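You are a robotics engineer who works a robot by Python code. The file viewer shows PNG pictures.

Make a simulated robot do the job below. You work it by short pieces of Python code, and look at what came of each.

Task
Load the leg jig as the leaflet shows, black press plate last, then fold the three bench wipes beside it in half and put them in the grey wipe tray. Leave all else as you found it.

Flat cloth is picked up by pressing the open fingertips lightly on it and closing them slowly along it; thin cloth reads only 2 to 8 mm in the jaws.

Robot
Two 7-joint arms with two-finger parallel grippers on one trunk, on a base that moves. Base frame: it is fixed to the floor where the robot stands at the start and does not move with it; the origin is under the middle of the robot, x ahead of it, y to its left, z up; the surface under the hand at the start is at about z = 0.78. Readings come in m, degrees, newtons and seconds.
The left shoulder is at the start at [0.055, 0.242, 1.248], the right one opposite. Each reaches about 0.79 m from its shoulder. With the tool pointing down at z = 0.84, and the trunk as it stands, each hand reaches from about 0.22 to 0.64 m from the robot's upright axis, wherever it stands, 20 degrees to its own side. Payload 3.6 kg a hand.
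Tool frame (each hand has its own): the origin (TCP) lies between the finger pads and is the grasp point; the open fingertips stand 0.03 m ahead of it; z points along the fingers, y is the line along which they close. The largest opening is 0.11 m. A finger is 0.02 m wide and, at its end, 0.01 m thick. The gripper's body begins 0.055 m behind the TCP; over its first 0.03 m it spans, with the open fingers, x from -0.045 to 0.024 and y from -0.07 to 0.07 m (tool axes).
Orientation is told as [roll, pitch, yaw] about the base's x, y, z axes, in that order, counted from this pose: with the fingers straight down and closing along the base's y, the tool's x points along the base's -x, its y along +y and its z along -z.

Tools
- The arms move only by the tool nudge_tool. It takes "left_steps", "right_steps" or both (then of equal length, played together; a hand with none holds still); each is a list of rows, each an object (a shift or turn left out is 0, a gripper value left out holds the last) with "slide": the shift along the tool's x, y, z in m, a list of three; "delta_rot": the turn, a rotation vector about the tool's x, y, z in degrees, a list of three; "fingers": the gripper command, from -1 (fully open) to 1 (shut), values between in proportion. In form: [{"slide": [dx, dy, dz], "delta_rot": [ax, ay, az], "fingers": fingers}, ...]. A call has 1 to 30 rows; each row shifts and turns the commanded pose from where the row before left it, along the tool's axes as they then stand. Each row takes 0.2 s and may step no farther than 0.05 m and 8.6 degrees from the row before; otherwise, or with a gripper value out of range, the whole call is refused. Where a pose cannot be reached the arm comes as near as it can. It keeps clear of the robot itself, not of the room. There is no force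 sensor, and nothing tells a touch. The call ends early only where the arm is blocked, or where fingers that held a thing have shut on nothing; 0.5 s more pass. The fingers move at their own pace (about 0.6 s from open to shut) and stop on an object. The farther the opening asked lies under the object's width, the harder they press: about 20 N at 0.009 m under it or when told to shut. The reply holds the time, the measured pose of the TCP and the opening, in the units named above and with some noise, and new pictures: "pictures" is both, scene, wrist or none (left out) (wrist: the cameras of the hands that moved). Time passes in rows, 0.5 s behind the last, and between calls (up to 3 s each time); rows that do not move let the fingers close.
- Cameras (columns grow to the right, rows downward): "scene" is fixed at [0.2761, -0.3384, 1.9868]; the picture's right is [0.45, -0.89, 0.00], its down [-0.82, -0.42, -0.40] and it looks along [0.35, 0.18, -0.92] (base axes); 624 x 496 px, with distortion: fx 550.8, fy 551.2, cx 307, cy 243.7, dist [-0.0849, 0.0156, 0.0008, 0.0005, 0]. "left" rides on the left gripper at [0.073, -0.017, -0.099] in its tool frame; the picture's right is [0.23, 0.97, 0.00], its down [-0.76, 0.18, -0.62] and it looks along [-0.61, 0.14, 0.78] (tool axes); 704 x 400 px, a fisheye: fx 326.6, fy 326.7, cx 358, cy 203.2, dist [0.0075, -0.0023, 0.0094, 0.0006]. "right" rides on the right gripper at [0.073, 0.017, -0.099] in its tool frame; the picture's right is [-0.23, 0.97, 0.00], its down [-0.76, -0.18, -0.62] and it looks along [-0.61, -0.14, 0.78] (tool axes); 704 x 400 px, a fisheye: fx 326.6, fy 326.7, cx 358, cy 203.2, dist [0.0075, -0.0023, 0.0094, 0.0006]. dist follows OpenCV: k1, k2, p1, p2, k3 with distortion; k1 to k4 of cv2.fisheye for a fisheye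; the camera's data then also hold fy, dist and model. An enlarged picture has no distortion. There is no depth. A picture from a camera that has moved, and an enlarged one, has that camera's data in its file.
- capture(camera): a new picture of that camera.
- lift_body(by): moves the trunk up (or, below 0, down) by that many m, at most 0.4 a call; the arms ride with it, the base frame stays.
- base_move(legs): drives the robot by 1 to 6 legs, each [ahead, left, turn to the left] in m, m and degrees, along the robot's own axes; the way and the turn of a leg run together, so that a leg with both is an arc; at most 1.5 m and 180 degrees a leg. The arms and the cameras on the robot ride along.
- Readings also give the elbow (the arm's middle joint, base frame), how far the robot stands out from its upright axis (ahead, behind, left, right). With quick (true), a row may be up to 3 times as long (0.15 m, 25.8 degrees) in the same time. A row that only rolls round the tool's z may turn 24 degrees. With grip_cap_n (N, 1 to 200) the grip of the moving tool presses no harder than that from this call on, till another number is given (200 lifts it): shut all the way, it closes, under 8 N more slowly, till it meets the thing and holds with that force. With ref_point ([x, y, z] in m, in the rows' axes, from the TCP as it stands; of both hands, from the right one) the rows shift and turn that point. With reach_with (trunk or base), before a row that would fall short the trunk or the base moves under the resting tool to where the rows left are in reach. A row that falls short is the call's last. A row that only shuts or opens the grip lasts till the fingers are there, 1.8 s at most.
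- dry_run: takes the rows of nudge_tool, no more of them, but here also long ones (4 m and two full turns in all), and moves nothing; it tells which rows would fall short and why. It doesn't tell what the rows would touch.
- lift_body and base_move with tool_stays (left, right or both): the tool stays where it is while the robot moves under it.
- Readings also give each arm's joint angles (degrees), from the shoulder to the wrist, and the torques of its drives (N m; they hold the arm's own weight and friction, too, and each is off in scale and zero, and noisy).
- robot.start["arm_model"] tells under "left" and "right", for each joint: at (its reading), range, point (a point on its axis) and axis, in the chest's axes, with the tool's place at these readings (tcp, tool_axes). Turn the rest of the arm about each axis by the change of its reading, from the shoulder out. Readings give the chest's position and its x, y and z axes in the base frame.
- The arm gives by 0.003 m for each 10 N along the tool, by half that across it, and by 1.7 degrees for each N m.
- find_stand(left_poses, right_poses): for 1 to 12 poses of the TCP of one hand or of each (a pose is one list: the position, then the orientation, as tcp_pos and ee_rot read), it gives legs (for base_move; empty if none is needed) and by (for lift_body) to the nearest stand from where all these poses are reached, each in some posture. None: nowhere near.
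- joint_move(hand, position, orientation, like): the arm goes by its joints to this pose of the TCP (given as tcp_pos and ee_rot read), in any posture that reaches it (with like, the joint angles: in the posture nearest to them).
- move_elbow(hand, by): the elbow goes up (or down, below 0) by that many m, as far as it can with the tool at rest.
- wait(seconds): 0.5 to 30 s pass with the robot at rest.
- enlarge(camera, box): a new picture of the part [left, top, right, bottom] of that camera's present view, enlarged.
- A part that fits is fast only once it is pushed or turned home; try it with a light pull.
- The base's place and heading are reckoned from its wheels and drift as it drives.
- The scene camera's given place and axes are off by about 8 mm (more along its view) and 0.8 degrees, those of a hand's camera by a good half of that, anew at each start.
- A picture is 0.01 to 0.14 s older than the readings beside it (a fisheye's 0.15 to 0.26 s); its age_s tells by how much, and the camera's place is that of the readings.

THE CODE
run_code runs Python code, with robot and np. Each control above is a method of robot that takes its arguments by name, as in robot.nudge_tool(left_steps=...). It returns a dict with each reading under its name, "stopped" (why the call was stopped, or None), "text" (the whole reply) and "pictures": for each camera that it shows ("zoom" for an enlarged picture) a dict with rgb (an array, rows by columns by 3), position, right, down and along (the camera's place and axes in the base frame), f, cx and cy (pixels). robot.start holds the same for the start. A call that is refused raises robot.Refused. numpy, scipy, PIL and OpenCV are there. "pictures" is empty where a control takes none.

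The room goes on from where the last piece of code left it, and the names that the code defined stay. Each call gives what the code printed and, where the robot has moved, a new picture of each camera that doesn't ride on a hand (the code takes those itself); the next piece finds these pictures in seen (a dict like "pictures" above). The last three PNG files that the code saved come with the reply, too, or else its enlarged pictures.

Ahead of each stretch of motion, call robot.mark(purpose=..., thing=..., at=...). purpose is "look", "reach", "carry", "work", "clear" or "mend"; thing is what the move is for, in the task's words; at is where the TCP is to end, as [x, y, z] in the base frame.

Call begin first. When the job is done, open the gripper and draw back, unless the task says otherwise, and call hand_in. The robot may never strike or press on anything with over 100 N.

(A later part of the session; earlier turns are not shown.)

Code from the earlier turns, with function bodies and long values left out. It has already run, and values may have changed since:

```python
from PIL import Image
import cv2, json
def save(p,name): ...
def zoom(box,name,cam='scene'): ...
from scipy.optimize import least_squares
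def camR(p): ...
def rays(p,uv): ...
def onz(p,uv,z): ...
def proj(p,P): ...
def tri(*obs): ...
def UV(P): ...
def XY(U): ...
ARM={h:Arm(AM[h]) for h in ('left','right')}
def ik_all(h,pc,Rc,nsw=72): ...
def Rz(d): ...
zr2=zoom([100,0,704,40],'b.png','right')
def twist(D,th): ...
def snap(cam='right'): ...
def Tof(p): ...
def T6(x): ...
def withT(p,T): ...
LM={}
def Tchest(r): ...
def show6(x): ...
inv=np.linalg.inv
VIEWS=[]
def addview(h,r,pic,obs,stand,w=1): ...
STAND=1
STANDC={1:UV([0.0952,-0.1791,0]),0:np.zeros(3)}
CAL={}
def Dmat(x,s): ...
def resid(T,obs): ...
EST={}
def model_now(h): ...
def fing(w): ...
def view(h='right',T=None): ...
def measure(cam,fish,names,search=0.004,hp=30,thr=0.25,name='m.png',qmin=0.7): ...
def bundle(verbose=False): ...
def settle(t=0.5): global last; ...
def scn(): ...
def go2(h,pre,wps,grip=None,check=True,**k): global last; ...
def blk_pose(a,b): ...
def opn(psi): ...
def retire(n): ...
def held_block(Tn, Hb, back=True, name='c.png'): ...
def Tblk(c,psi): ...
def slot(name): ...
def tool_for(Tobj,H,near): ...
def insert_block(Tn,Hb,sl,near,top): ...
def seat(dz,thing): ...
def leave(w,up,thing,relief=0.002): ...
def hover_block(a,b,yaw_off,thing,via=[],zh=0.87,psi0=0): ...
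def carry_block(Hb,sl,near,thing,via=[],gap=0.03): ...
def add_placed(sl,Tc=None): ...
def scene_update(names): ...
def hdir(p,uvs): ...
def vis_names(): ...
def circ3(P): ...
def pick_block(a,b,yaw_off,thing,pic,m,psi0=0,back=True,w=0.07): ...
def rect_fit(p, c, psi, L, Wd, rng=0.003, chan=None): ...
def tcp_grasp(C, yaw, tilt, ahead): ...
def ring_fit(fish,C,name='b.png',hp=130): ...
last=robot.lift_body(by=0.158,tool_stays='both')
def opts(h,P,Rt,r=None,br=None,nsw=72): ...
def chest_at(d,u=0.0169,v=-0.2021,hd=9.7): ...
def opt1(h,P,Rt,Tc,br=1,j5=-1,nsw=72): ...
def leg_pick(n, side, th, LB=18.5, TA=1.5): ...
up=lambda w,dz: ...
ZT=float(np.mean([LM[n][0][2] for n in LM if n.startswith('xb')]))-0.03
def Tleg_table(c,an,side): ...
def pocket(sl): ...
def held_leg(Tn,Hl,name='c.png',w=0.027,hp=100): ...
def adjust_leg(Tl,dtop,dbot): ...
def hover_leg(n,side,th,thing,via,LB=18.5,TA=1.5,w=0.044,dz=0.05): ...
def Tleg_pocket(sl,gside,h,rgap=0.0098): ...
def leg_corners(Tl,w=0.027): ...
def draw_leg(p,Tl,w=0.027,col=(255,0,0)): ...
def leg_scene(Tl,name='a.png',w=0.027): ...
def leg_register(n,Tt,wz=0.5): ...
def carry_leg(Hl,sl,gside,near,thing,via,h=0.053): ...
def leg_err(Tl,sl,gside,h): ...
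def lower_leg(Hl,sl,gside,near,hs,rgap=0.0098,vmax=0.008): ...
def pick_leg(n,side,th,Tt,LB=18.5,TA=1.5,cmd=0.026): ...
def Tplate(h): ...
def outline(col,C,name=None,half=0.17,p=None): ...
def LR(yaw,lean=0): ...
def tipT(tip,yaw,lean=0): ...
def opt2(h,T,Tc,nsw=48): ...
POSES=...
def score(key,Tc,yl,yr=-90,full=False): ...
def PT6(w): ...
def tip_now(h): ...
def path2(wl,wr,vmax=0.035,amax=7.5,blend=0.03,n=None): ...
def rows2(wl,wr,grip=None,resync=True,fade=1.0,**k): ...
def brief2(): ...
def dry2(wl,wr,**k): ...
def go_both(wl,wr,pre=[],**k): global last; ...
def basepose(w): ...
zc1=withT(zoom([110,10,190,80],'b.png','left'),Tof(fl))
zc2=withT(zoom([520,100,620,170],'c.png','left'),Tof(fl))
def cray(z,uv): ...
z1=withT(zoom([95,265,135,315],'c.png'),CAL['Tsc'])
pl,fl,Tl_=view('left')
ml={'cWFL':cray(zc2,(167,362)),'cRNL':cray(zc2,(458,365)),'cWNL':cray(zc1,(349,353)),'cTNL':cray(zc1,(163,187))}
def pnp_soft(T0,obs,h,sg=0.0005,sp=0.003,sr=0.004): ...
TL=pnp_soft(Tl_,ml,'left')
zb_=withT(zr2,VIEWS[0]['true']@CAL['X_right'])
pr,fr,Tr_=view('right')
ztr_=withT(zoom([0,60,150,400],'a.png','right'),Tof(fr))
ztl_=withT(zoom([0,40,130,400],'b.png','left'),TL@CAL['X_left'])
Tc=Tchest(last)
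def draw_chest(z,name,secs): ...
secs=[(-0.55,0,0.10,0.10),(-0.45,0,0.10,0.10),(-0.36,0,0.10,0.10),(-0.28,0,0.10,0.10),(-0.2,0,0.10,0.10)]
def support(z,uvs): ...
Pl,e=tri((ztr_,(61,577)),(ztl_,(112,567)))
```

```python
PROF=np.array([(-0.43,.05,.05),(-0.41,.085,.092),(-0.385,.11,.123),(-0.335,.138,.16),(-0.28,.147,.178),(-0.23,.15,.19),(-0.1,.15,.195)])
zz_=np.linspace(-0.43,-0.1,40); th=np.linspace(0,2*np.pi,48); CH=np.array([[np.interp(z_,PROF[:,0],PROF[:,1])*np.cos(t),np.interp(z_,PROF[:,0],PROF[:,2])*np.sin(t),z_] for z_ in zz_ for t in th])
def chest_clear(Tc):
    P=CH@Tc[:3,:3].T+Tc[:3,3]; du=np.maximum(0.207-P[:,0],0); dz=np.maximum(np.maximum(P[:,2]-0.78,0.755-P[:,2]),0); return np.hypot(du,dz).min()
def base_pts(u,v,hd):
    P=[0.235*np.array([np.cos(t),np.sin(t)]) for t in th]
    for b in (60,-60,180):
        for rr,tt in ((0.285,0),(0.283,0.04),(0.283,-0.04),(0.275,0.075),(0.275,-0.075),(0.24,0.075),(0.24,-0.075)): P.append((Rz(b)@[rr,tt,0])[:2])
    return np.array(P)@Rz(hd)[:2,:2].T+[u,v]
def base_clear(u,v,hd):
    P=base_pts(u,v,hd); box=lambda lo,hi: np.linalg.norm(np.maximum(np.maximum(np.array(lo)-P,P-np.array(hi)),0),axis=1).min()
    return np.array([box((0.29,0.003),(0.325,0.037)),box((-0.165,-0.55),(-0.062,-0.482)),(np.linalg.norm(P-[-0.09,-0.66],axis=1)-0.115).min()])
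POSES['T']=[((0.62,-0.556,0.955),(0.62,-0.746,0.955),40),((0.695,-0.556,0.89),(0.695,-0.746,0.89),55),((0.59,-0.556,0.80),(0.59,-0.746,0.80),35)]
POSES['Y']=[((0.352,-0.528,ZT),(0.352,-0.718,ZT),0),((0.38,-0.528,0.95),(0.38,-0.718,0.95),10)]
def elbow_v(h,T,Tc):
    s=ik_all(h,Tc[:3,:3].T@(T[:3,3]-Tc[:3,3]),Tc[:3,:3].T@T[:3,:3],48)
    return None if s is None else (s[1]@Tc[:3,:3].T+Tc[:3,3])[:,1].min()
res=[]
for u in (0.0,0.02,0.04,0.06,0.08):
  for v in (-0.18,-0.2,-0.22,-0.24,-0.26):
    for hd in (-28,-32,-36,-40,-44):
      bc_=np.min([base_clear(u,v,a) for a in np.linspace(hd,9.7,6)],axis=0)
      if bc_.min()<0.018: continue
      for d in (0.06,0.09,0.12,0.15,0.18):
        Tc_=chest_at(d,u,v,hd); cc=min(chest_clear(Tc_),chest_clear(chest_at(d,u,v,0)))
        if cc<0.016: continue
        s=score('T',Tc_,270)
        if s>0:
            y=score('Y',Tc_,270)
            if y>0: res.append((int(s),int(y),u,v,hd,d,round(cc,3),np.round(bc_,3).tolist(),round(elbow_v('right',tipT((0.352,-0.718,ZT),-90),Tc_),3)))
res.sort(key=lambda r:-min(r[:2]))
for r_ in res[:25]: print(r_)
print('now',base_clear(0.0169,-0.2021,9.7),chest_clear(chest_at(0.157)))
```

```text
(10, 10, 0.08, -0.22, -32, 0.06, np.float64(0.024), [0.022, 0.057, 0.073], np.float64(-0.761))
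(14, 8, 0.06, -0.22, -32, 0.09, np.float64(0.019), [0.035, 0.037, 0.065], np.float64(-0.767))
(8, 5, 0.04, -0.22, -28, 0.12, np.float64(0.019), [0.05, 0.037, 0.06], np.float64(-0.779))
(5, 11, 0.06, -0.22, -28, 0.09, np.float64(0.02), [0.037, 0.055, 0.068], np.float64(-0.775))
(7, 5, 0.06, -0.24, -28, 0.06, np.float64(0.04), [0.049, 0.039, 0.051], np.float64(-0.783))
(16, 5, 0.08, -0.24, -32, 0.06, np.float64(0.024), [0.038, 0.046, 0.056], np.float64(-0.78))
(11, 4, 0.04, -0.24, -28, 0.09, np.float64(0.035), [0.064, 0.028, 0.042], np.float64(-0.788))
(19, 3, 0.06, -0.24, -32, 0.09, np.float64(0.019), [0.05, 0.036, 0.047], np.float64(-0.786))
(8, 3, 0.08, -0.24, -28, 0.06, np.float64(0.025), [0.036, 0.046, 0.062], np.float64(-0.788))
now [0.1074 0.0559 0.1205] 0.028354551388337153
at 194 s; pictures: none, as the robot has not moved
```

```python
def wd(h,w,Tc_):
    T=PT6(w); return np.linalg.norm(Tc_[:3,:3].T@(T[:3,3]-0.19*T[:3,2]-Tc_[:3,3])-ARM[h].S)
KP={'Ypinch':((0.352,-0.528,ZT,-90,0,0),(0.352,-0.718,ZT,-90,0,0)),'Tend':((0.59,-0.556,0.80,-90,35,0),(0.59,-0.746,0.80,-90,35,0)),'T0':((0.695,-0.556,0.89,-90,55,0),(0.695,-0.746,0.89,-90,55,0)),'Thigh':((0.65,-0.556,0.955,-90,45,0),(0.65,-0.746,0.955,-90,45,0))}
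for stand in [(0.11,0.05,-0.215,-35),(0.13,0.035,-0.21,-35),(0.15,0.025,-0.21,-33),(0.17,0.02,-0.21,-33),(0.2,0.01,-0.215,-32),(0.09,0.06,-0.225,-35)]:
    Tc_=chest_at(*stand); print(stand,'chest %.3f'%min(chest_clear(Tc_),chest_clear(chest_at(*stand[:3],0))),np.round(np.min([base_clear(*stand[1:3],a) for a in np.linspace(stand[3],9.7,6)],axis=0),3))
    for k,(a,b) in KP.items():
        oa=opt2('left',PT6(a),Tc_); ob=opt2('right',PT6(b),Tc_); f=lambda o:None if o is None else (int(o[0]),np.round(o[1]).astype(int).tolist(),np.round(o[2],2).tolist())
        print('   %-6s dL %.3f dR %.3f'%(k,wd('left',a,Tc_),wd('right',b,Tc_)),f(oa),f(ob))
```

```text
(0.11, 0.05, -0.215, -35) chest 0.014 [0.038 0.013 0.067]
   Ypinch dL 0.488 dR 0.466 (20, [78, -2, -88, 83, 101, -109, 65], [0.47, -0.27, 1.01]) (29, [82, 42, -86, 90, -134, 97, -106], [0.07, -0.75, 1.05])
   Tend   dL 0.550 dR 0.577 (20, [83, -3, -91, 60, 73, -105, 46], [0.48, -0.27, 1.04]) (40, [85, 17, -88, 45, -107, 49, -112], [0.19, -0.69, 1.05])
   T0     dL 0.562 dR 0.612 (21, [87, -1, -90, 54, 56, -104, 39], [0.49, -0.27, 1.06]) None
   Thigh  dL 0.540 dR 0.582 (24, [97, 1, -87, 64, 79, -118, 45], [0.5, -0.27, 1.11]) (36, [99, 14, -90, 41, -96, 50, -114], [0.21, -0.68, 1.12])
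(0.13, 0.035, -0.21, -35) chest 0.019 [0.047 0.005 0.067]
   Ypinch dL 0.486 dR 0.469 (21, [86, -1, -92, 84, 106, -105, 64], [0.48, -0.27, 1.02]) (31, [85, 41, -86, 89, -133, 99, -107], [0.07, -0.75, 1.04])
   Tend   dL 0.549 dR 0.580 (21, [86, -2, -90, 60, 75, -107, 45], [0.47, -0.27, 1.03]) (38, [88, 16, -88, 43, -105, 51, -114], [0.19, -0.68, 1.04])
   T0     dL 0.563 dR 0.617 (21, [91, -1, -89, 53, 57, -104, 37], [0.48, -0.27, 1.05]) None
   Thigh  dL 0.545 dR 0.591 (23, [104, 1, -93, 62, 85, -113, 43], [0.49, -0.27, 1.12]) (31, [102, 10, -92, 34, -92, 53, -119], [0.22, -0.66, 1.11])
(0.15, 0.025, -0.21, -33) chest 0.019 [0.055 0.001 0.065]
   Ypinch dL 0.487 dR 0.458 (20, [89, -3, -91, 83, 109, -107, 64], [0.47, -0.26, 1.02]) (14, [75, 42, -66, 92, -150, 116, -117], [0.06, -0.75, 0.99])
   Tend   dL 0.552 dR 0.570 (19, [89, -4, -89, 59, 76, -107, 43], [0.47, -0.27, 1.02]) (43, [91, 21, -89, 49, -108, 53, -109], [0.18, -0.7, 1.03])
   T0     dL 0.568 dR 0.608 (19, [94, -4, -88, 50, 58, -103, 34], [0.47, -0.27, 1.04]) None
   Thigh  dL 0.553 dR 0.585 (20, [106, -2, -92, 58, 85, -112, 39], [0.48, -0.27, 1.11]) (37, [106, 14, -92, 39, -94, 54, -115], [0.21, -0.68, 1.11])
(0.17, 0.02, -0.21, -33) chest 0.016 [0.059 0.001 0.063]
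   Ypinch dL 0.480 dR 0.452 (20, [91, -2, -89, 86, 112, -110, 66], [0.47, -0.27, 1.01]) (12, [124, 36, -135, 94, -92, 68, -95], [0.1, -0.75, 1.15])
   Tend   dL 0.545 dR 0.564 (20, [92, -3, -89, 62, 79, -111, 45], [0.47, -0.27, 1.01]) (44, [94, 22, -89, 53, -109, 55, -107], [0.18, -0.71, 1.02])
   T0     dL 0.563 dR 0.604 (20, [97, -2, -88, 53, 60, -106, 35], [0.48, -0.27, 1.03]) None
   Thigh  dL 0.551 dR 0.584 (21, [110, -1, -91, 59, 88, -114, 39], [0.48, -0.27, 1.1]) (37, [109, 14, -93, 40, -94, 56, -115], [0.21, -0.68, 1.1])
(0.2, 0.01, -0.215, -32) chest 0.013 [0.069 0.    0.056]
   Ypinch dL 0.471 dR 0.440 (21, [101, -2, -93, 88, 118, -106, 66], [0.48, -0.27, 1.01]) (4, [135, 33, -143, 97, -83, 64, -94], [0.11, -0.75, 1.16])
   Tend   dL 0.537 dR 0.552 (21, [96, -2, -87, 65, 83, -115, 46], [0.48, -0.27, 0.99]) (47, [99, 25, -89, 59, -111, 58, -103], [0.18, -0.73, 1.01])
   T0     dL 0.557 dR 0.594 (21, [104, -1, -93, 56, 69, -106, 36], [0.48, -0.27, 1.03]) (28, [104, 9, -92, 31, -83, 39, -119], [0.24, -0.67, 1.03])
   Thigh  dL 0.550 dR 0.579 (21, [114, -1, -90, 59, 91, -117, 38], [0.48, -0.27, 1.09]) (39, [114, 16, -93, 43, -95, 58, -112], [0.21, -0.69, 1.08])
(0.09, 0.06, -0.225, -35) chest 0.019 [0.038 0.023 0.06 ]
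   Ypinch dL 0.487 dR 0.466 (21, [74, -2, -90, 83, 98, -107, 64], [0.47, -0.27, 1.02]) (20, [71, 41, -76, 90, -143, 102, -109], [0.07, -0.75, 1.04])
   Tend   dL 0.549 dR 0.576 (20, [80, -2, -92, 60, 70, -104, 47], [0.48, -0.27, 1.05]) (40, [81, 17, -87, 46, -109, 47, -111], [0.19, -0.69, 1.06])
   T0     dL 0.559 dR 0.609 (22, [84, 0, -90, 55, 54, -104, 41], [0.49, -0.27, 1.07]) None
   Thigh  dL 0.534 dR 0.577 (25, [94, 2, -88, 66, 78, -118, 47], [0.51, -0.27, 1.12]) (38, [95, 15, -89, 45, -100, 48, -110], [0.21, -0.69, 1.13])
at 194 s; pictures: none, as the robot has not moved
```

```python
EST['left']=TL; EST['right']=Tr_; DL=TL[:3,3]-model_now('left')[:3,3]; print('left offset',DL)
WL=np.array([0.3505,0.039]); WR=np.array([0.3505,-0.161]); tq0={h:np.array(last[h+'_joint torques']) for h in ('left','right')}
robot.mark(purpose='reach',thing='white bench wipe',at=[float(x) for x in XY([*WR,ZT+0.03])])
go_both([(*WL,ZT+0.012,-90),(*WL,ZT-0.0005,-90)],[(*WR,ZT+0.012,-90),(*WR,ZT-0.0005,-90)],vmax=0.008,fade=0.7); settle(); brief2()
pl=snap('left'); pr=snap('right'); save(pl,'a.png'); save(pr,'b.png')
```

```text
left offset [-0.0012  0.0003  0.0014]
stopped None chest z 1.2493
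 left tip [0.3526 0.0397 0.7828] off-nominal [2.1 0.7 4.2] rot [-0.1  0.  -0.2] w=0.0498 q=[33, 36, -58, 106, 78, -111, -8] elbow=[0.14 0.23 1.02] tq=[5.76, 2.07, 3.22, 0.72, 0.1, 0.31, -0.13]
 right tip [ 0.3507 -0.1609  0.7821] off-nominal [0.2 0.1 3.4] rot [-0.  -0.4  0.2] w=0.0497 q=[78, 10, -118, 98, -135, 76, -3] elbow=[ 0.4  -0.41  1.14] tq=[10.96, -1.77, 4.22, 1.38, -0.14, -0.38, 0.1]
stopped None chest z 1.2491
 left tip [0.3526 0.0398 0.7828] off-nominal [2.1 0.8 4.2] rot [-0.2  0.1 -0.1] w=0.0498 q=[33, 36, -58, 106, 78, -111, -8] elbow=[0.14 0.23 1.02] tq=[5.78, 2.27, 3.3, 0.62, 0.19, 0.39, -0.19]
 right tip [ 0.3507 -0.1608  0.7821] off-nominal [0.2 0.2 3.4] rot [-0.  -0.4  0.2] w=0.0497 q=[78, 10, -118, 98, -135, 76, -3] elbow=[ 0.4  -0.41  1.14] tq=[11.1, -1.66, 4.13, 1.05, -0.09, -0.42, 0.05]
at 196 s; pictures: scene, a.png, b.png
```

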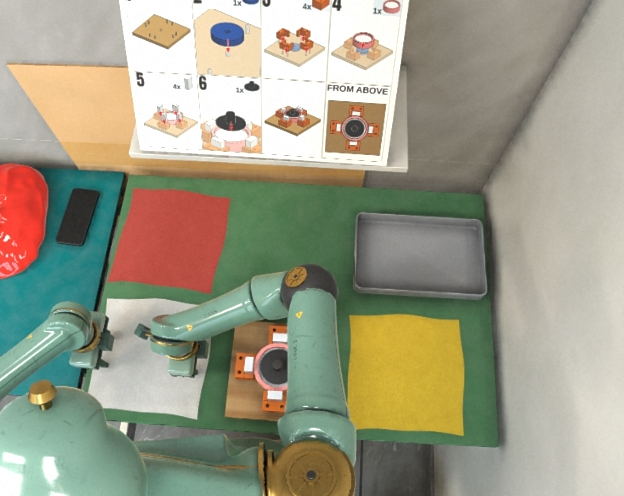

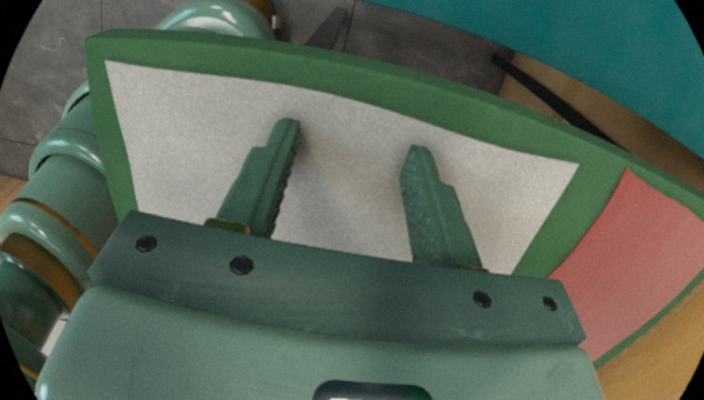

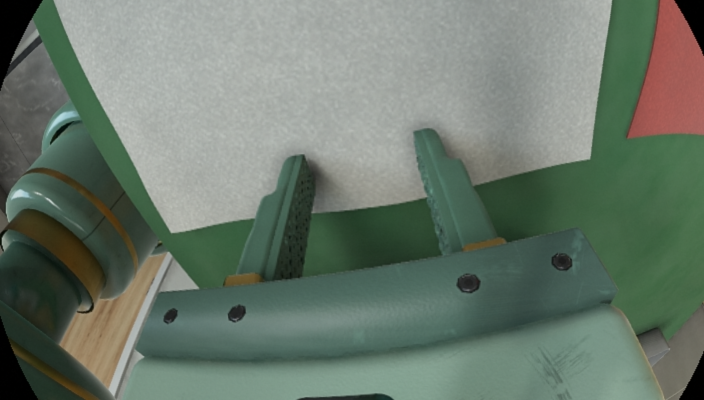

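```python
def pinch(ease,w0=0.05,step=0.004):
    global last
    ws=list(np.arange(w0-step,0.0125,-step)); rows={}
    for h in ('left','right'):
        r=[{'slide':[0,0,-float(ease[h])],'fingers':fing(w0)}]+[{'fingers':fing(w)} for w in ws]+[{'fingers':1.0},{'fingers':1.0}]; rows[h+'_steps']=r
    last=robot.nudge_tool(**rows,pictures='none'); brief2()
    if last['stopped']: print(last['text'][:500])
robot.mark(purpose='work',thing='white bench wipe: pinch the midline',at=[float(x) for x in XY([*WR,ZT+0.033])])
pinch({'left':0.003,'right':0.001}); settle(); brief2()
pl=snap('left'); pr=snap('right'); save(pl,'a.png'); save(pr,'b.png'); zoom([70,270,230,430],'c.png');
```

```text
stopped None chest z 1.249
 left tip [0.3527 0.0392 0.7828] off-nominal [2.2 0.2 4.2] rot [-0.2  0.2 -0.1] w=0.0025 q=[33, 36, -58, 107, 78, -111, -8] elbow=[0.14 0.23 1.02] tq=[7.78, 2.75, 4.57, 1.98, 0.21, 0.15, -0.16]
 right tip [ 0.35   -0.1608  0.7818] off-nominal [-0.5  0.2  3.1] rot [-0.2 -0.3 -0.2] w=0.0055 q=[78, 10, -118, 99, -136, 76, -3] elbow=[ 0.4  -0.41  1.14] tq=[11.33, -0.36, 4.0, 0.88, -0.05, 0.01, 0.05]
stopped None chest z 1.249
 left tip [0.3527 0.0392 0.7828] off-nominal [2.2 0.2 4.2] rot [-0.2  0.2 -0.1] w=0.0025 q=[33, 36, -58, 107, 78, -111, -8] elbow=[0.14 0.23 1.02] tq=[8.0, 2.69, 4.76, 2.01, 0.21, 0.09, -0.21]
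 right tip [ 0.35   -0.1608  0.7818] off-nominal [-0.5  0.2  3.1] rot [-0.2 -0.3 -0.2] w=0.0055 q=[78, 10, -118, 99, -136, 76, -3] elbow=[ 0.4  -0.41  1.14] tq=[11.68, -0.4, 4.18, 0.97, -0.06, -0.02, 0.07]
at 205 s; pictures: scene, a.png, b.png, c.png
```

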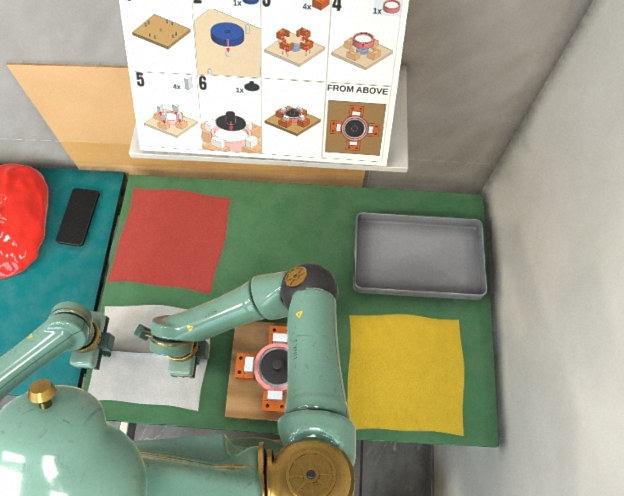

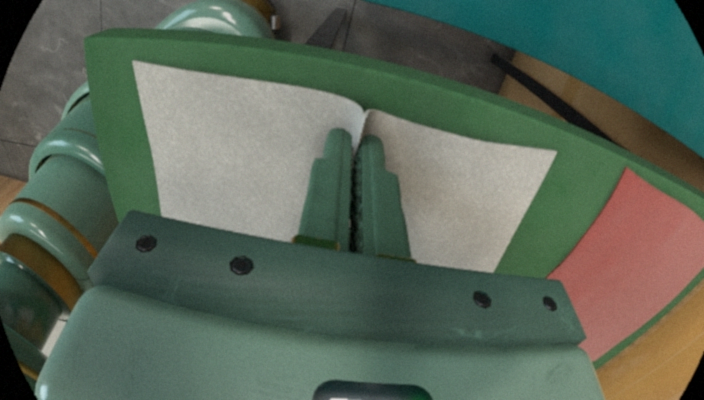

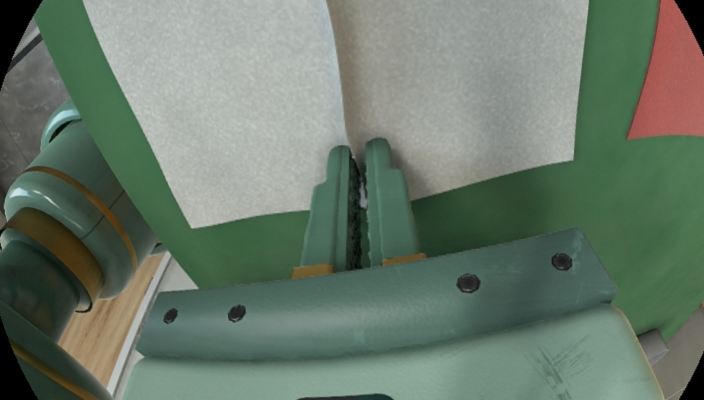

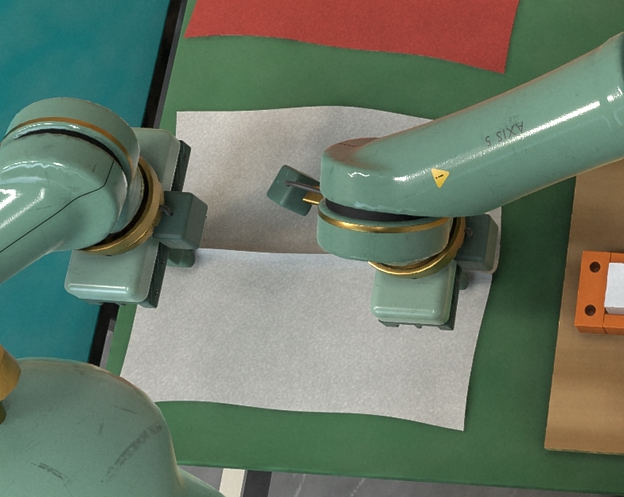

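```python
robot.mark(purpose='work',thing='white bench wipe: fold in half by lifting its midline',at=[float(x) for x in XY([*WR,0.98])])
go_both([(WL[0]+0.001,WL[1]-0.001,0.90,-90),(WL[0]+0.021,WL[1]-0.001,0.95,-90)],[(WR[0],WR[1]+0.001,0.90,-90),(WR[0]+0.02,WR[1]+0.001,0.95,-90)],vmax=0.02); settle(); brief2()
pl=snap('left'); pr=snap('right'); save(pl,'a.png'); save(pr,'b.png'); zoom([30,250,230,430],'c.png');
```

```text
stopped None chest z 1.2489
 left tip [0.3714 0.038  0.9471] off-nominal [-0.1  0.  -2.9] rot [ 0.3 -0.4  0.4] w=0.0025 q=[57, 41, -61, 120, 116, -133, 17] elbow=[0.2  0.26 1.1 ] tq=[11.76, 2.08, 7.33, 1.45, 0.12, 0.11, -0.19]
 right tip [ 0.3707 -0.1606  0.9475] off-nominal [ 0.2 -0.6 -2.5] rot [ 0.1 -0.1  0.2] w=0.0024 q=[97, 15, -107, 112, -121, 89, -9] elbow=[ 0.42 -0.44  1.25] tq=[13.45, 0.45, 6.75, -0.01, -0.04, -0.14, 0.03]
stopped None chest z 1.2489
 left tip [0.3714 0.0382 0.947 ] off-nominal [-0.1  0.2 -3. ] rot [ 0.3 -0.4  0.4] w=0.0025 q=[57, 41, -61, 120, 116, -133, 17] elbow=[0.2  0.26 1.1 ] tq=[12.2, 1.91, 7.4, 1.39, 0.09, 0.11, -0.1]
 right tip [ 0.3707 -0.1606  0.9474] off-nominal [ 0.2 -0.6 -2.6] rot [ 0.1 -0.1  0.2] w=0.0024 q=[97, 15, -107, 112, -121, 89, -9] elbow=[ 0.42 -0.44  1.25] tq=[14.24, -0.62, 7.15, 0.03, -0.06, -0.08, 0.02]
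at 209 s; pictures: scene, a.png, b.png, c.png
```

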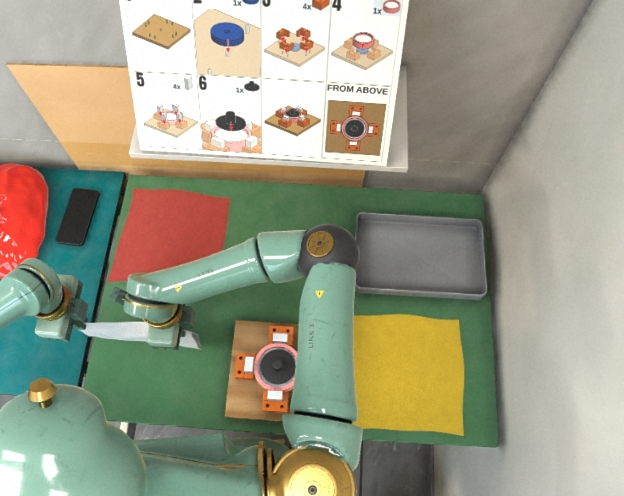

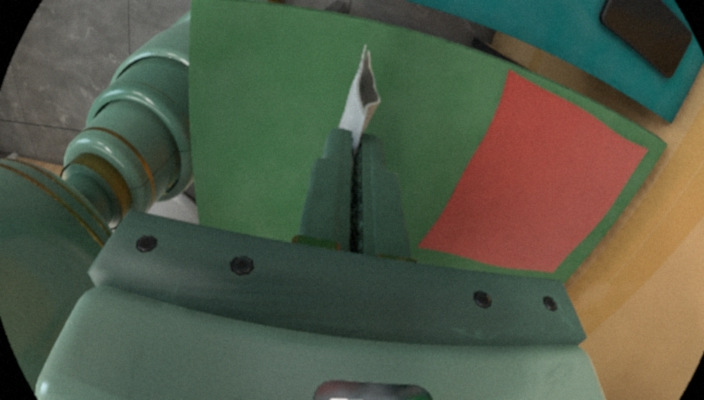

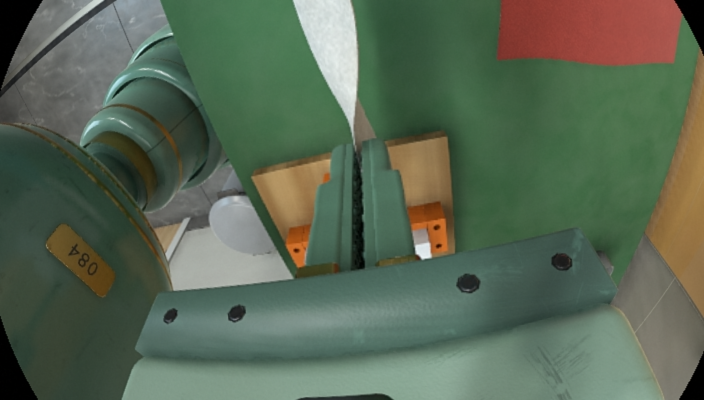

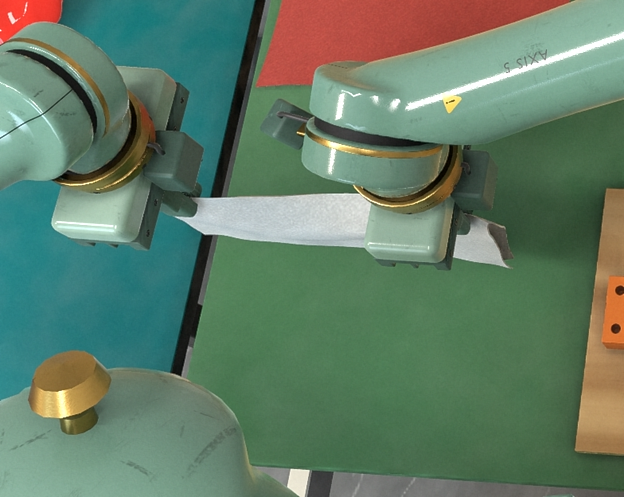

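```python
pl,fl,_=view('left'); zq=withT(zoom([330,30,400,100],'a.png','left'),Tof(fl)); zs=withT(zoom([30,250,230,430],'c.png'),CAL['Tsc'])
print(tri((fl,(365,46)),(zs,(205,235))))
Lc=(0.49,-0.281,0.955,-90,15); Rc=(0.49,-0.479,0.955,-90,15)
wl=[(0.49,-0.02,0.955,-90,8),Lc]; wr=[(0.49,-0.218,0.955,-90,8),Rc]
STT=(0.04,-0.215,-30)
for st_ in [(0,0.0169,-0.2021,9.7),(0,*STT),(0.12,*STT),(0.12,0.04,-0.215,9.7)]:
    Tc_=chest_at(*st_); print(st_,wd('left',np.r_[Lc,0],Tc_),wd('right',np.r_[Rc,0],Tc_),opt2('left',PT6(np.r_[Lc,0]),Tc_)[0],opt2('right',PT6(np.r_[Rc,0]),Tc_)[0])
if dry2(wl,wr,vmax=0.03,blend=0.08):
    robot.mark(purpose='carry',thing='folded white wipe to the grey tray',at=[float(x) for x in XY([0.57,-0.75,0.825])])
    go_both(wl,wr,vmax=0.03,blend=0.08)
```

```text
(array([0.3715, 0.0647, 0.8332]), array([0.0003, 0.0003]))
(0, 0.0169, -0.2021, 9.7) 0.5252290994892787 0.3354475420537438 8.567777942283016 20.354860054978417
(0, 0.04, -0.215, -30) 0.344863702284097 0.4747417622438696 22.531433398013007 37.36737955701594
(0.12, 0.04, -0.215, -30) 0.30104661950436606 0.43511124995087136 12.636271812556402 41.07682348959156
(0.12, 0.04, -0.215, 9.7) 0.47007730386600316 0.2668275907021629 12.747550100067883 5.233446995984309
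16 every row is in reach
stopped None chest z 1.2486
 left tip [ 0.4907 -0.2807  0.953 ] off-nominal [ 0.7  0.3 -2. ] rot [ 0.2  0.1 -0.2] w=0.0025 q=[65, -18, -70, 69, 79, -122, 16] elbow=[ 0.3  -0.03  1.11] tq=[13.38, -5.03, 6.51, 3.29, -0.06, 0.04, -0.16]
 right tip [ 0.4904 -0.4787  0.9541] off-nominal [ 0.4  0.3 -0.9] rot [0.5 0.4 0. ] w=0.0024 q=[110, 74, -122, 123, -132, 77, -47] elbow=[ 0.27 -0.7   1.26] tq=[9.41, -2.55, 6.53, 0.14, -0.23, -0.21, 0.09]
at 213 s; pictures: scene, a.png, c.png
```

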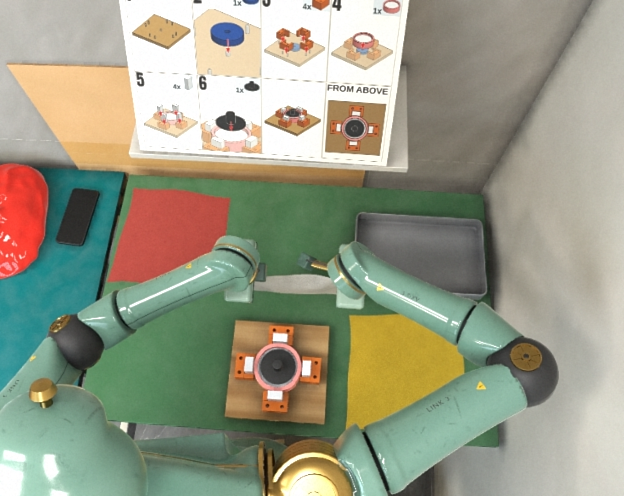

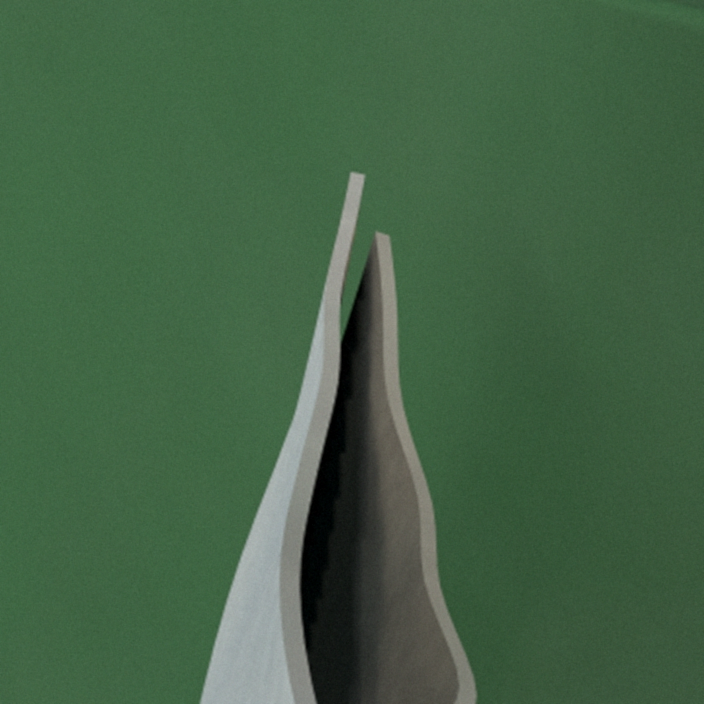

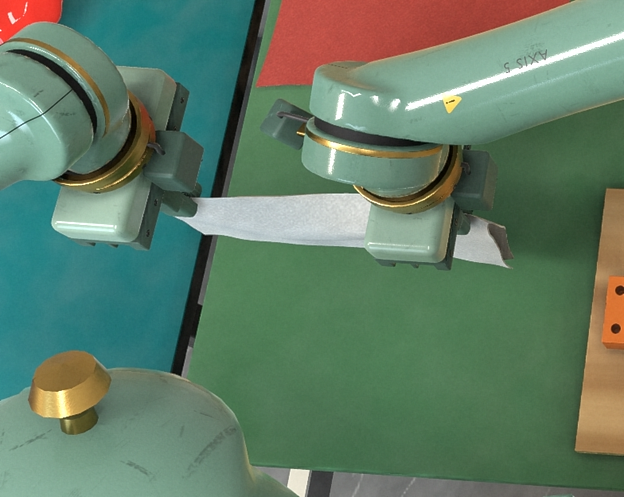

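```python
def base_now():
    x,y,a=last['robot x, y, heading']; T=np.eye(4); T[:3,:3]=Rz(a-23.2); T[:3,3]=UV([x,y,0]); T=Dmat(CAL['D'][3*STAND-3:3*STAND],STAND)@T
    return T[0,3],T[1,3],np.degrees(np.arctan2(T[1,0],T[0,0]))
def turn_to(u,v,hd,stays='both'):
    global last
    u0,v0,h0=base_now(); D=Rz(-h0)[:2,:2]@[u-u0,v-v0]; leg=[float(x) for x in twist(D,hd-h0)]+[float(hd-h0)]; print('leg',leg)
    last=robot.base_move(legs=[leg],**({'tool_stays':stays} if stays else {})); print(base_now()); brief2()
    if last['stopped']: print(last['text'][:600])
print(base_now())
turn_to(*STT)
if not last['stopped']:
    last=robot.lift_body(by=-0.12,tool_stays='both'); brief2(); print('chest clear',chest_clear(Dmat(CAL['D'],1)@Tchest(last)))
pl=snap('left'); pr=snap('right'); save(pl,'a.png'); save(pr,'b.png')
```

```text
(np.float64(0.016997030597455328), np.float64(-0.20018795730393235), np.float64(9.920752038027466))
leg [0.02575062386752307, -0.010792119089823353, -39.920752038027466]
(np.float64(0.04000330365015157), np.float64(-0.21765568183303982), np.float64(-29.779247961972533))
stopped None chest z 1.248
 left tip [ 0.4921 -0.2807  0.9522] off-nominal [ 2.1  0.3 -2.8] rot [ 0.3 -0.1 -0.5] w=0.0025 q=[60, 37, -66, 121, 104, -138, 64] elbow=[ 0.48 -0.    1.1 ] tq=[12.63, 0.92, 7.32, 1.46, -0.17, -0.12, -0.15]
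 right tip [ 0.4936 -0.4775  0.9539] off-nominal [ 3.6  1.5 -1.1] rot [ 0.3  0.4 -0.3] w=0.0024 q=[100, 12, -110, 87, -115, 70, -62] elbow=[ 0.22 -0.64  1.26] tq=[16.74, -0.06, 6.93, -1.11, -0.25, -0.39, 0.09]
stopped None chest z 1.13
 left tip [ 0.4914 -0.2797  0.9516] off-nominal [ 1.4  1.3 -3.4] rot [ 0.4 -0.  -0.6] w=0.0025 q=[93, 40, -73, 131, 135, -142, 83] elbow=[ 0.55 -0.03  1.1 ] tq=[11.72, -0.23, 7.33, -1.21, -0.18, -0.07, -0.16]
 right tip [ 0.495  -0.4772  0.9547] off-nominal [ 5.   1.8 -0.3] rot [ 0.1  0.4 -0.3] w=0.0024 q=[119, 16, -104, 98, -110, 83, -63] elbow=[ 0.23 -0.67  1.21] tq=[15.38, 0.71, 7.19, -2.48, -0.18, -0.37, 0.07]
chest clear 0.019124066671112612
at 224 s; pictures: scene, a.png, b.png
```

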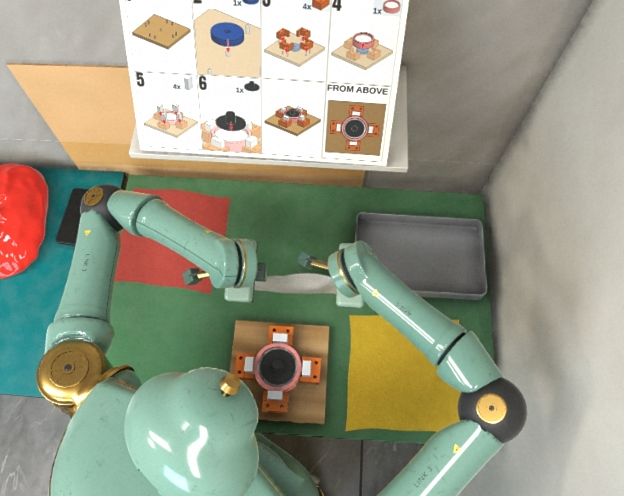

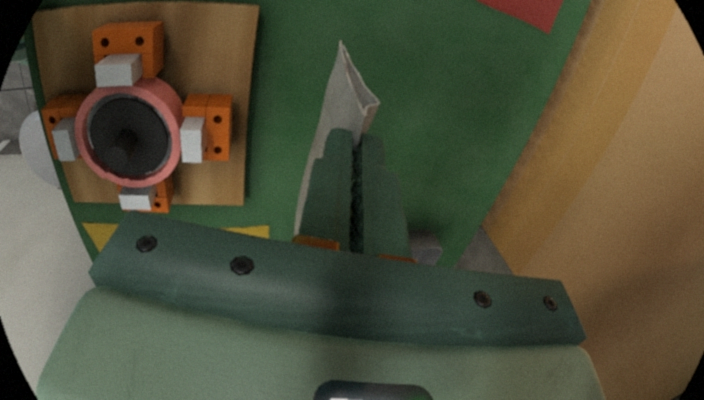

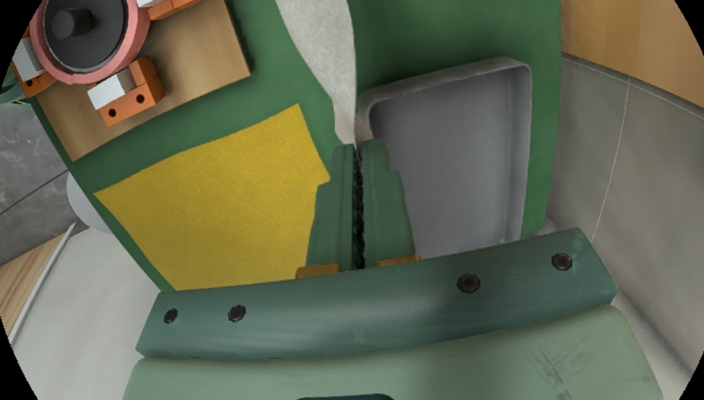

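```python
def new_stand():
    global STAND
    old=CAL['D'][3*STAND-3:3*STAND].copy(); STAND=max(STANDC)+1; x,y,a=last['robot x, y, heading']; STANDC[STAND]=UV([x,y,0]); CAL['D']=np.r_[CAL['D'],old]
def register(hs=('left','right'),search=0.008):
    names=[n for n in LM if n[0]=='j' and n!='jD']; k=0
    for h in hs:
        pic,f_,T_=view(h); m=measure(h,f_,names,search=search,name='a.png' if h=='left' else 'b.png',qmin=0.55); print(h,resid(Tof(f_),m))
        if len(m)>=1: addview(h,last,pic,m,STAND,0.5); k+=1
    bundle(); print('D',CAL['D'],'Xl',show6(CAL['Xleft']))
    for v in VIEWS[len(VIEWS)-k:]: print(v['h'],show6(v['e']),resid(v['true']@CAL['X_'+v['h']],v['obs']))
new_stand(); register(); brief2()
TV=-0.651; HS=0.099; ZF=ZT+0.003
def pair(u,z,lean,vc=TV,hs=HS): return (u,vc+hs,z,-90,lean,0),(u,vc-hs,z,-90,lean,0)
def split(ps_): return [a for a,b in ps_],[b for a,b in ps_]
P_in=[pair(0.60,0.957,38,-0.61),pair(0.685,0.945,58),pair(0.69,0.905,58)]; P_lay=[pair(0.675,0.875,54),pair(0.60,0.808,37),pair(0.585,0.80,35)]
dry2(*split(P_in+P_lay),vmax=0.03)
```

```text
left {'jFa': [1.39, 1.45], 'jFb': [1.65, 1.76], 'jLa': [2.0, 0.74], 'jLb': [1.78, 0.89], 'jNb': [2.79, 0.88], 'jRa': [3.26, 2.63]}
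right {'jFa': [1.47, 0.03], 'jFb': [1.84, -0.03], 'jNa': [1.87, -0.35], 'jRa': [2.83, 0.26], 'jRb': [2.91, 0.91]}
D [ 0.0002  0.0016  0.0043 -0.0006  0.003   0.0002] Xl mm [2.29 2.42 0.08] deg [ 0.12 -0.25  0.11]
left mm [ 0.03  0.21 -0.48] deg [ 0.04 -0.04 -0.  ] {'jFa': [-0.2, -0.09], 'jFb': [-0.1, -0.09], 'jLa': [0.07, 0.05], 'jLb': [0.06, 0.1], 'jNb': [-0.07, -0.07], 'jRa': [0.5, 0.14]}
right mm [-0.01  0.06 -1.36] deg [-0.06 -0.05 -0.02] {'jFa': [-0.14, -0.06], 'jFb': [0.08, -0.25], 'jNa': [-0.44, 0.01], 'jRa': [0.38, -0.03], 'jRb': [0.43, 0.7]}
stopped None chest z 1.13
 left tip [ 0.4908 -0.2805  0.9516] off-nominal [ 0.8  0.5 -3.4] rot [ 0.4 -0.1 -0.5] w=0.0025 q=[93, 40, -73, 131, 135, -142, 83] elbow=[ 0.55 -0.03  1.1 ] tq=[11.72, -0.23, 7.33, -1.21, -0.18, -0.07, -0.16]
 right tip [ 0.4933 -0.4775  0.9548] off-nominal [ 3.3  1.5 -0.2] rot [ 0.1  0.3 -0.1] w=0.0024 q=[119, 16, -104, 98, -110, 83, -63] elbow=[ 0.23 -0.67  1.21] tq=[15.38, 0.71, 7.19, -2.48, -0.18, -0.37, 0.07]
21 every row is in reach
at 224 s; pictures: scene, a.png, b.png
```

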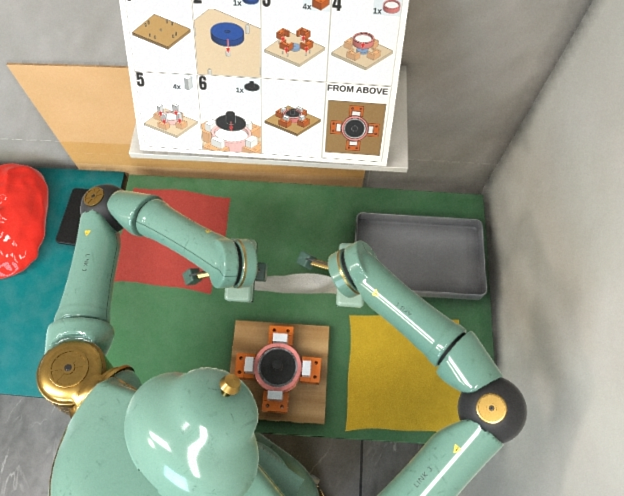

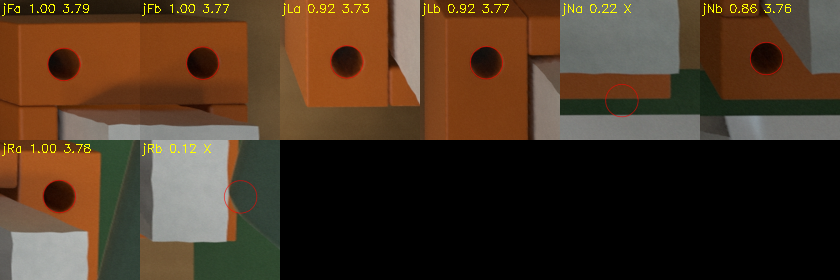

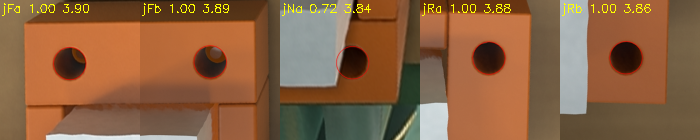

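```python
P_in=[pair(0.58,0.958,34,-0.60),pair(0.67,0.955,54),pair(0.688,0.925,56)]; P_lay=[pair(0.678,0.895,54),pair(0.588,0.812,31),pair(0.578,0.802,28)]
if dry2(*split(P_in+P_lay),vmax=0.025):
    robot.mark(purpose='carry',thing='folded white wipe into the grey tray',at=[float(x) for x in XY([0.564,-0.75,0.828])])
    go_both(*split(P_in),vmax=0.025,blend=0.04); settle(); brief2()
    pl=snap('left'); pr=snap('right'); save(pl,'a.png'); save(pr,'b.png'); zs=withT(zoom([335,150,545,320],'c.png'),CAL['Tsc'])
```

```text
24 every row is in reach
stopped None chest z 1.1291
 left tip [ 0.6866 -0.5516  0.9229] off-nominal [-1.4  0.4 -2.1] rot [0.2 0.  0.2] w=0.0025 q=[91, -8, -88, 49, 56, -104, 34] elbow=[ 0.46 -0.27  1.07] tq=[17.33, -0.97, 6.41, 0.13, -0.6, -0.35, -0.14]
 right tip [ 0.6873 -0.7503  0.9244] off-nominal [-0.7 -0.3 -0.6] rot [0.2 0.1 0. ] w=0.0024 q=[92, 18, -84, 41, -94, 35, -114] elbow=[ 0.23 -0.69  1.08] tq=[20.72, 0.47, 5.03, 0.72, 0.11, -0.7, 0.12]
stopped None chest z 1.1291
 left tip [ 0.6865 -0.5514  0.9229] off-nominal [-1.5  0.6 -2.1] rot [0.2 0.1 0.1] w=0.0025 q=[91, -8, -88, 49, 56, -104, 34] elbow=[ 0.46 -0.27  1.07] tq=[17.7, -1.45, 6.02, 0.02, -0.7, -0.27, -0.16]
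 right tip [ 0.6872 -0.7504  0.9244] off-nominal [-0.8 -0.4 -0.6] rot [0.2 0.1 0. ] w=0.0024 q=[92, 18, -84, 41, -94, 35, -114] elbow=[ 0.23 -0.69  1.08] tq=[20.65, 0.2, 5.17, 0.36, 0.12, -0.78, 0.11]
at 229 s; pictures: scene, a.png, b.png, c.png
```

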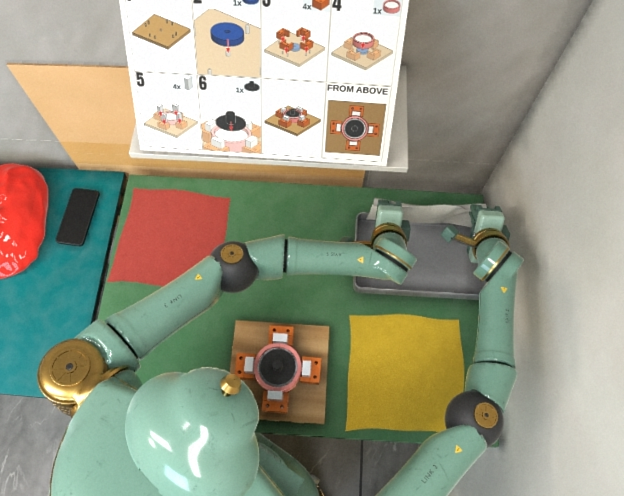

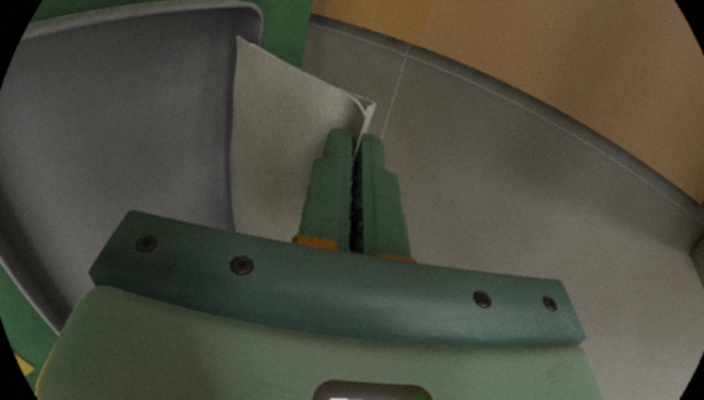

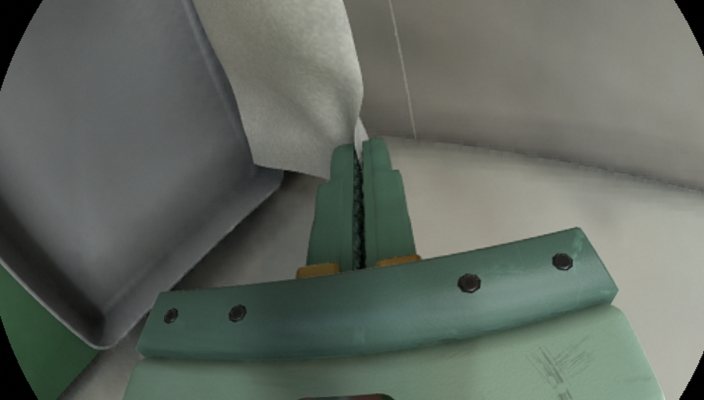

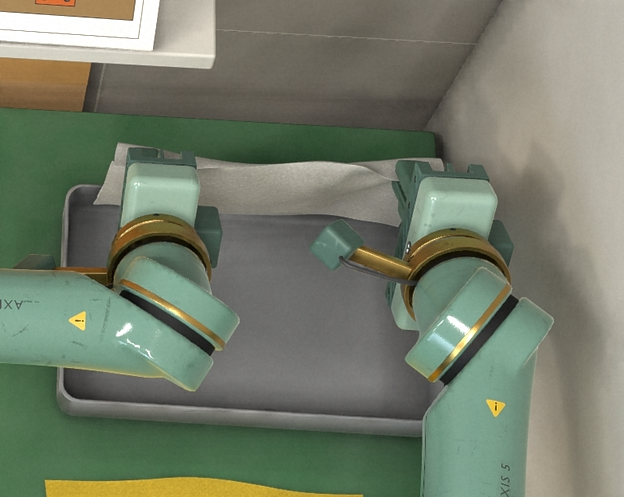

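```python
pl,fl,_=view('left'); pr,fr,_=view('right'); print(tri((fl,(237,36)),(zs,(94,204))), onz(fr,(254,164),0.815))
go_both(*split(P_lay),vmax=0.014,blend=0.02); settle(); brief2()
pl=snap('left'); pr=snap('right'); save(pl,'a.png'); save(pr,'b.png'); zs=withT(zoom([335,170,525,320],'c.png'),CAL['Tsc'])
```

```text
(array([ 0.7013, -0.5252,  0.8119]), array([0.0012, 0.0012])) [ 0.6954 -0.7743  0.815 ]
stopped None chest z 1.1283
 left tip [ 0.5786 -0.5524  0.8018] off-nominal [ 0.6 -0.4 -0.2] rot [-0.1 -0.2 -0. ] w=0.0025 q=[81, -9, -80, 52, 71, -106, 35] elbow=[ 0.45 -0.27  1.02] tq=[16.66, -2.44, 6.0, 1.7, -0.31, -0.07, -0.22]
 right tip [ 0.5781 -0.7507  0.8019] off-nominal [ 0.1 -0.7 -0.1] rot [ 0.2 -0.3  0.1] w=0.0023 q=[93, 24, -99, 52, -102, 55, -108] elbow=[ 0.2  -0.71  1.07] tq=[19.84, 0.24, 5.43, -1.04, -0.02, -0.49, 0.08]
stopped None chest z 1.1283
 left tip [ 0.5789 -0.5525  0.802 ] off-nominal [ 0.9 -0.5  0. ] rot [-0.2 -0.2 -0. ] w=0.0025 q=[81, -9, -81, 52, 71, -106, 35] elbow=[ 0.45 -0.27  1.02] tq=[16.85, -2.63, 6.04, 1.4, -0.31, -0.1, -0.16]
 right tip [ 0.5782 -0.7508  0.802 ] off-nominal [ 0.2 -0.8  0. ] rot [ 0.1 -0.3  0.1] w=0.0023 q=[93, 25, -99, 52, -102, 54, -108] elbow=[ 0.2  -0.71  1.07] tq=[19.42, 0.56, 5.56, -0.61, 0.01, -0.44, 0.07]
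at 233 s; pictures: scene, a.png, b.png, c.png
```

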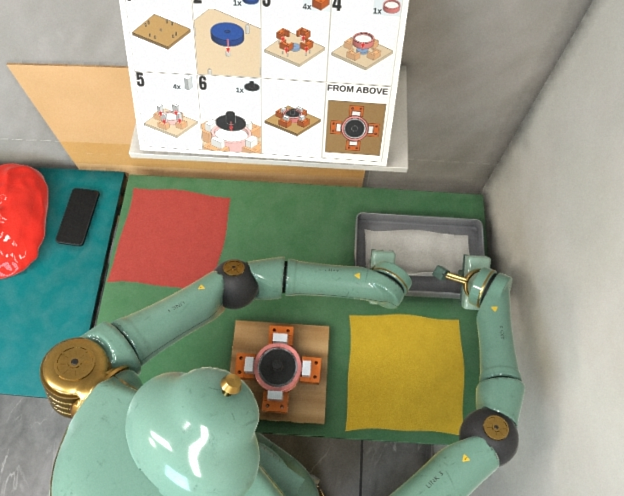

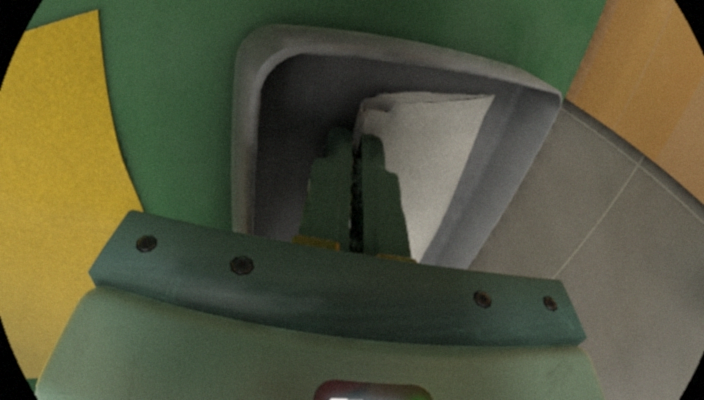

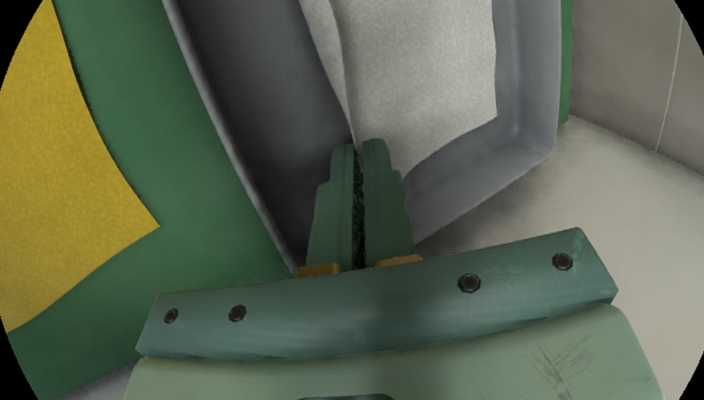

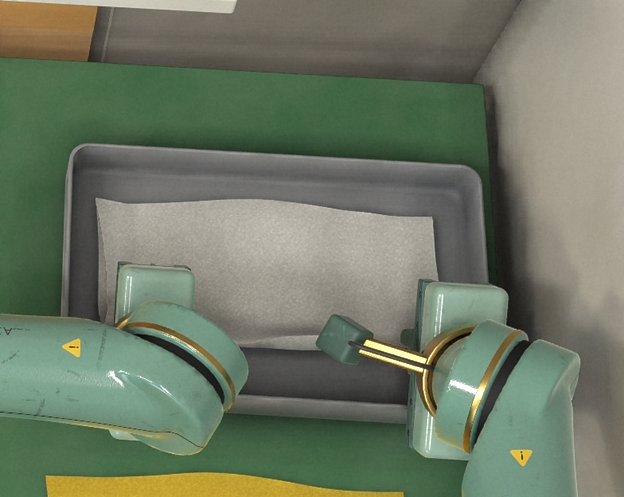

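```python
import inspect
brief2()
```

```text
stopped None chest z 1.1283
 left tip [ 0.5789 -0.5525  0.802 ] off-nominal [ 0.9 -0.5  0. ] rot [-0.2 -0.2 -0. ] w=0.0025 q=[81, -9, -81, 52, 71, -106, 35] elbow=[ 0.45 -0.27  1.02] tq=[16.85, -2.63, 6.04, 1.4, -0.31, -0.1, -0.16]
 right tip [ 0.5782 -0.7508  0.802 ] off-nominal [ 0.2 -0.8  0. ] rot [ 0.1 -0.3  0.1] w=0.0023 q=[93, 25, -99, 52, -102, 54, -108] elbow=[ 0.2  -0.71  1.07] tq=[19.42, 0.56, 5.56, -0.61, 0.01, -0.44, 0.07]
at 233 s; pictures: none, as the robot has not moved
```

```python
s=robot.capture(camera='scene')['pictures']['scene']; save(s,'s.png')
pl,fl,Tl=view('left'); pr,fr,Tr=view('right'); save(pl,'l.png'); save(pr,'r.png')
```

```text
at 233 s; pictures: s.png, l.png, r.png
```

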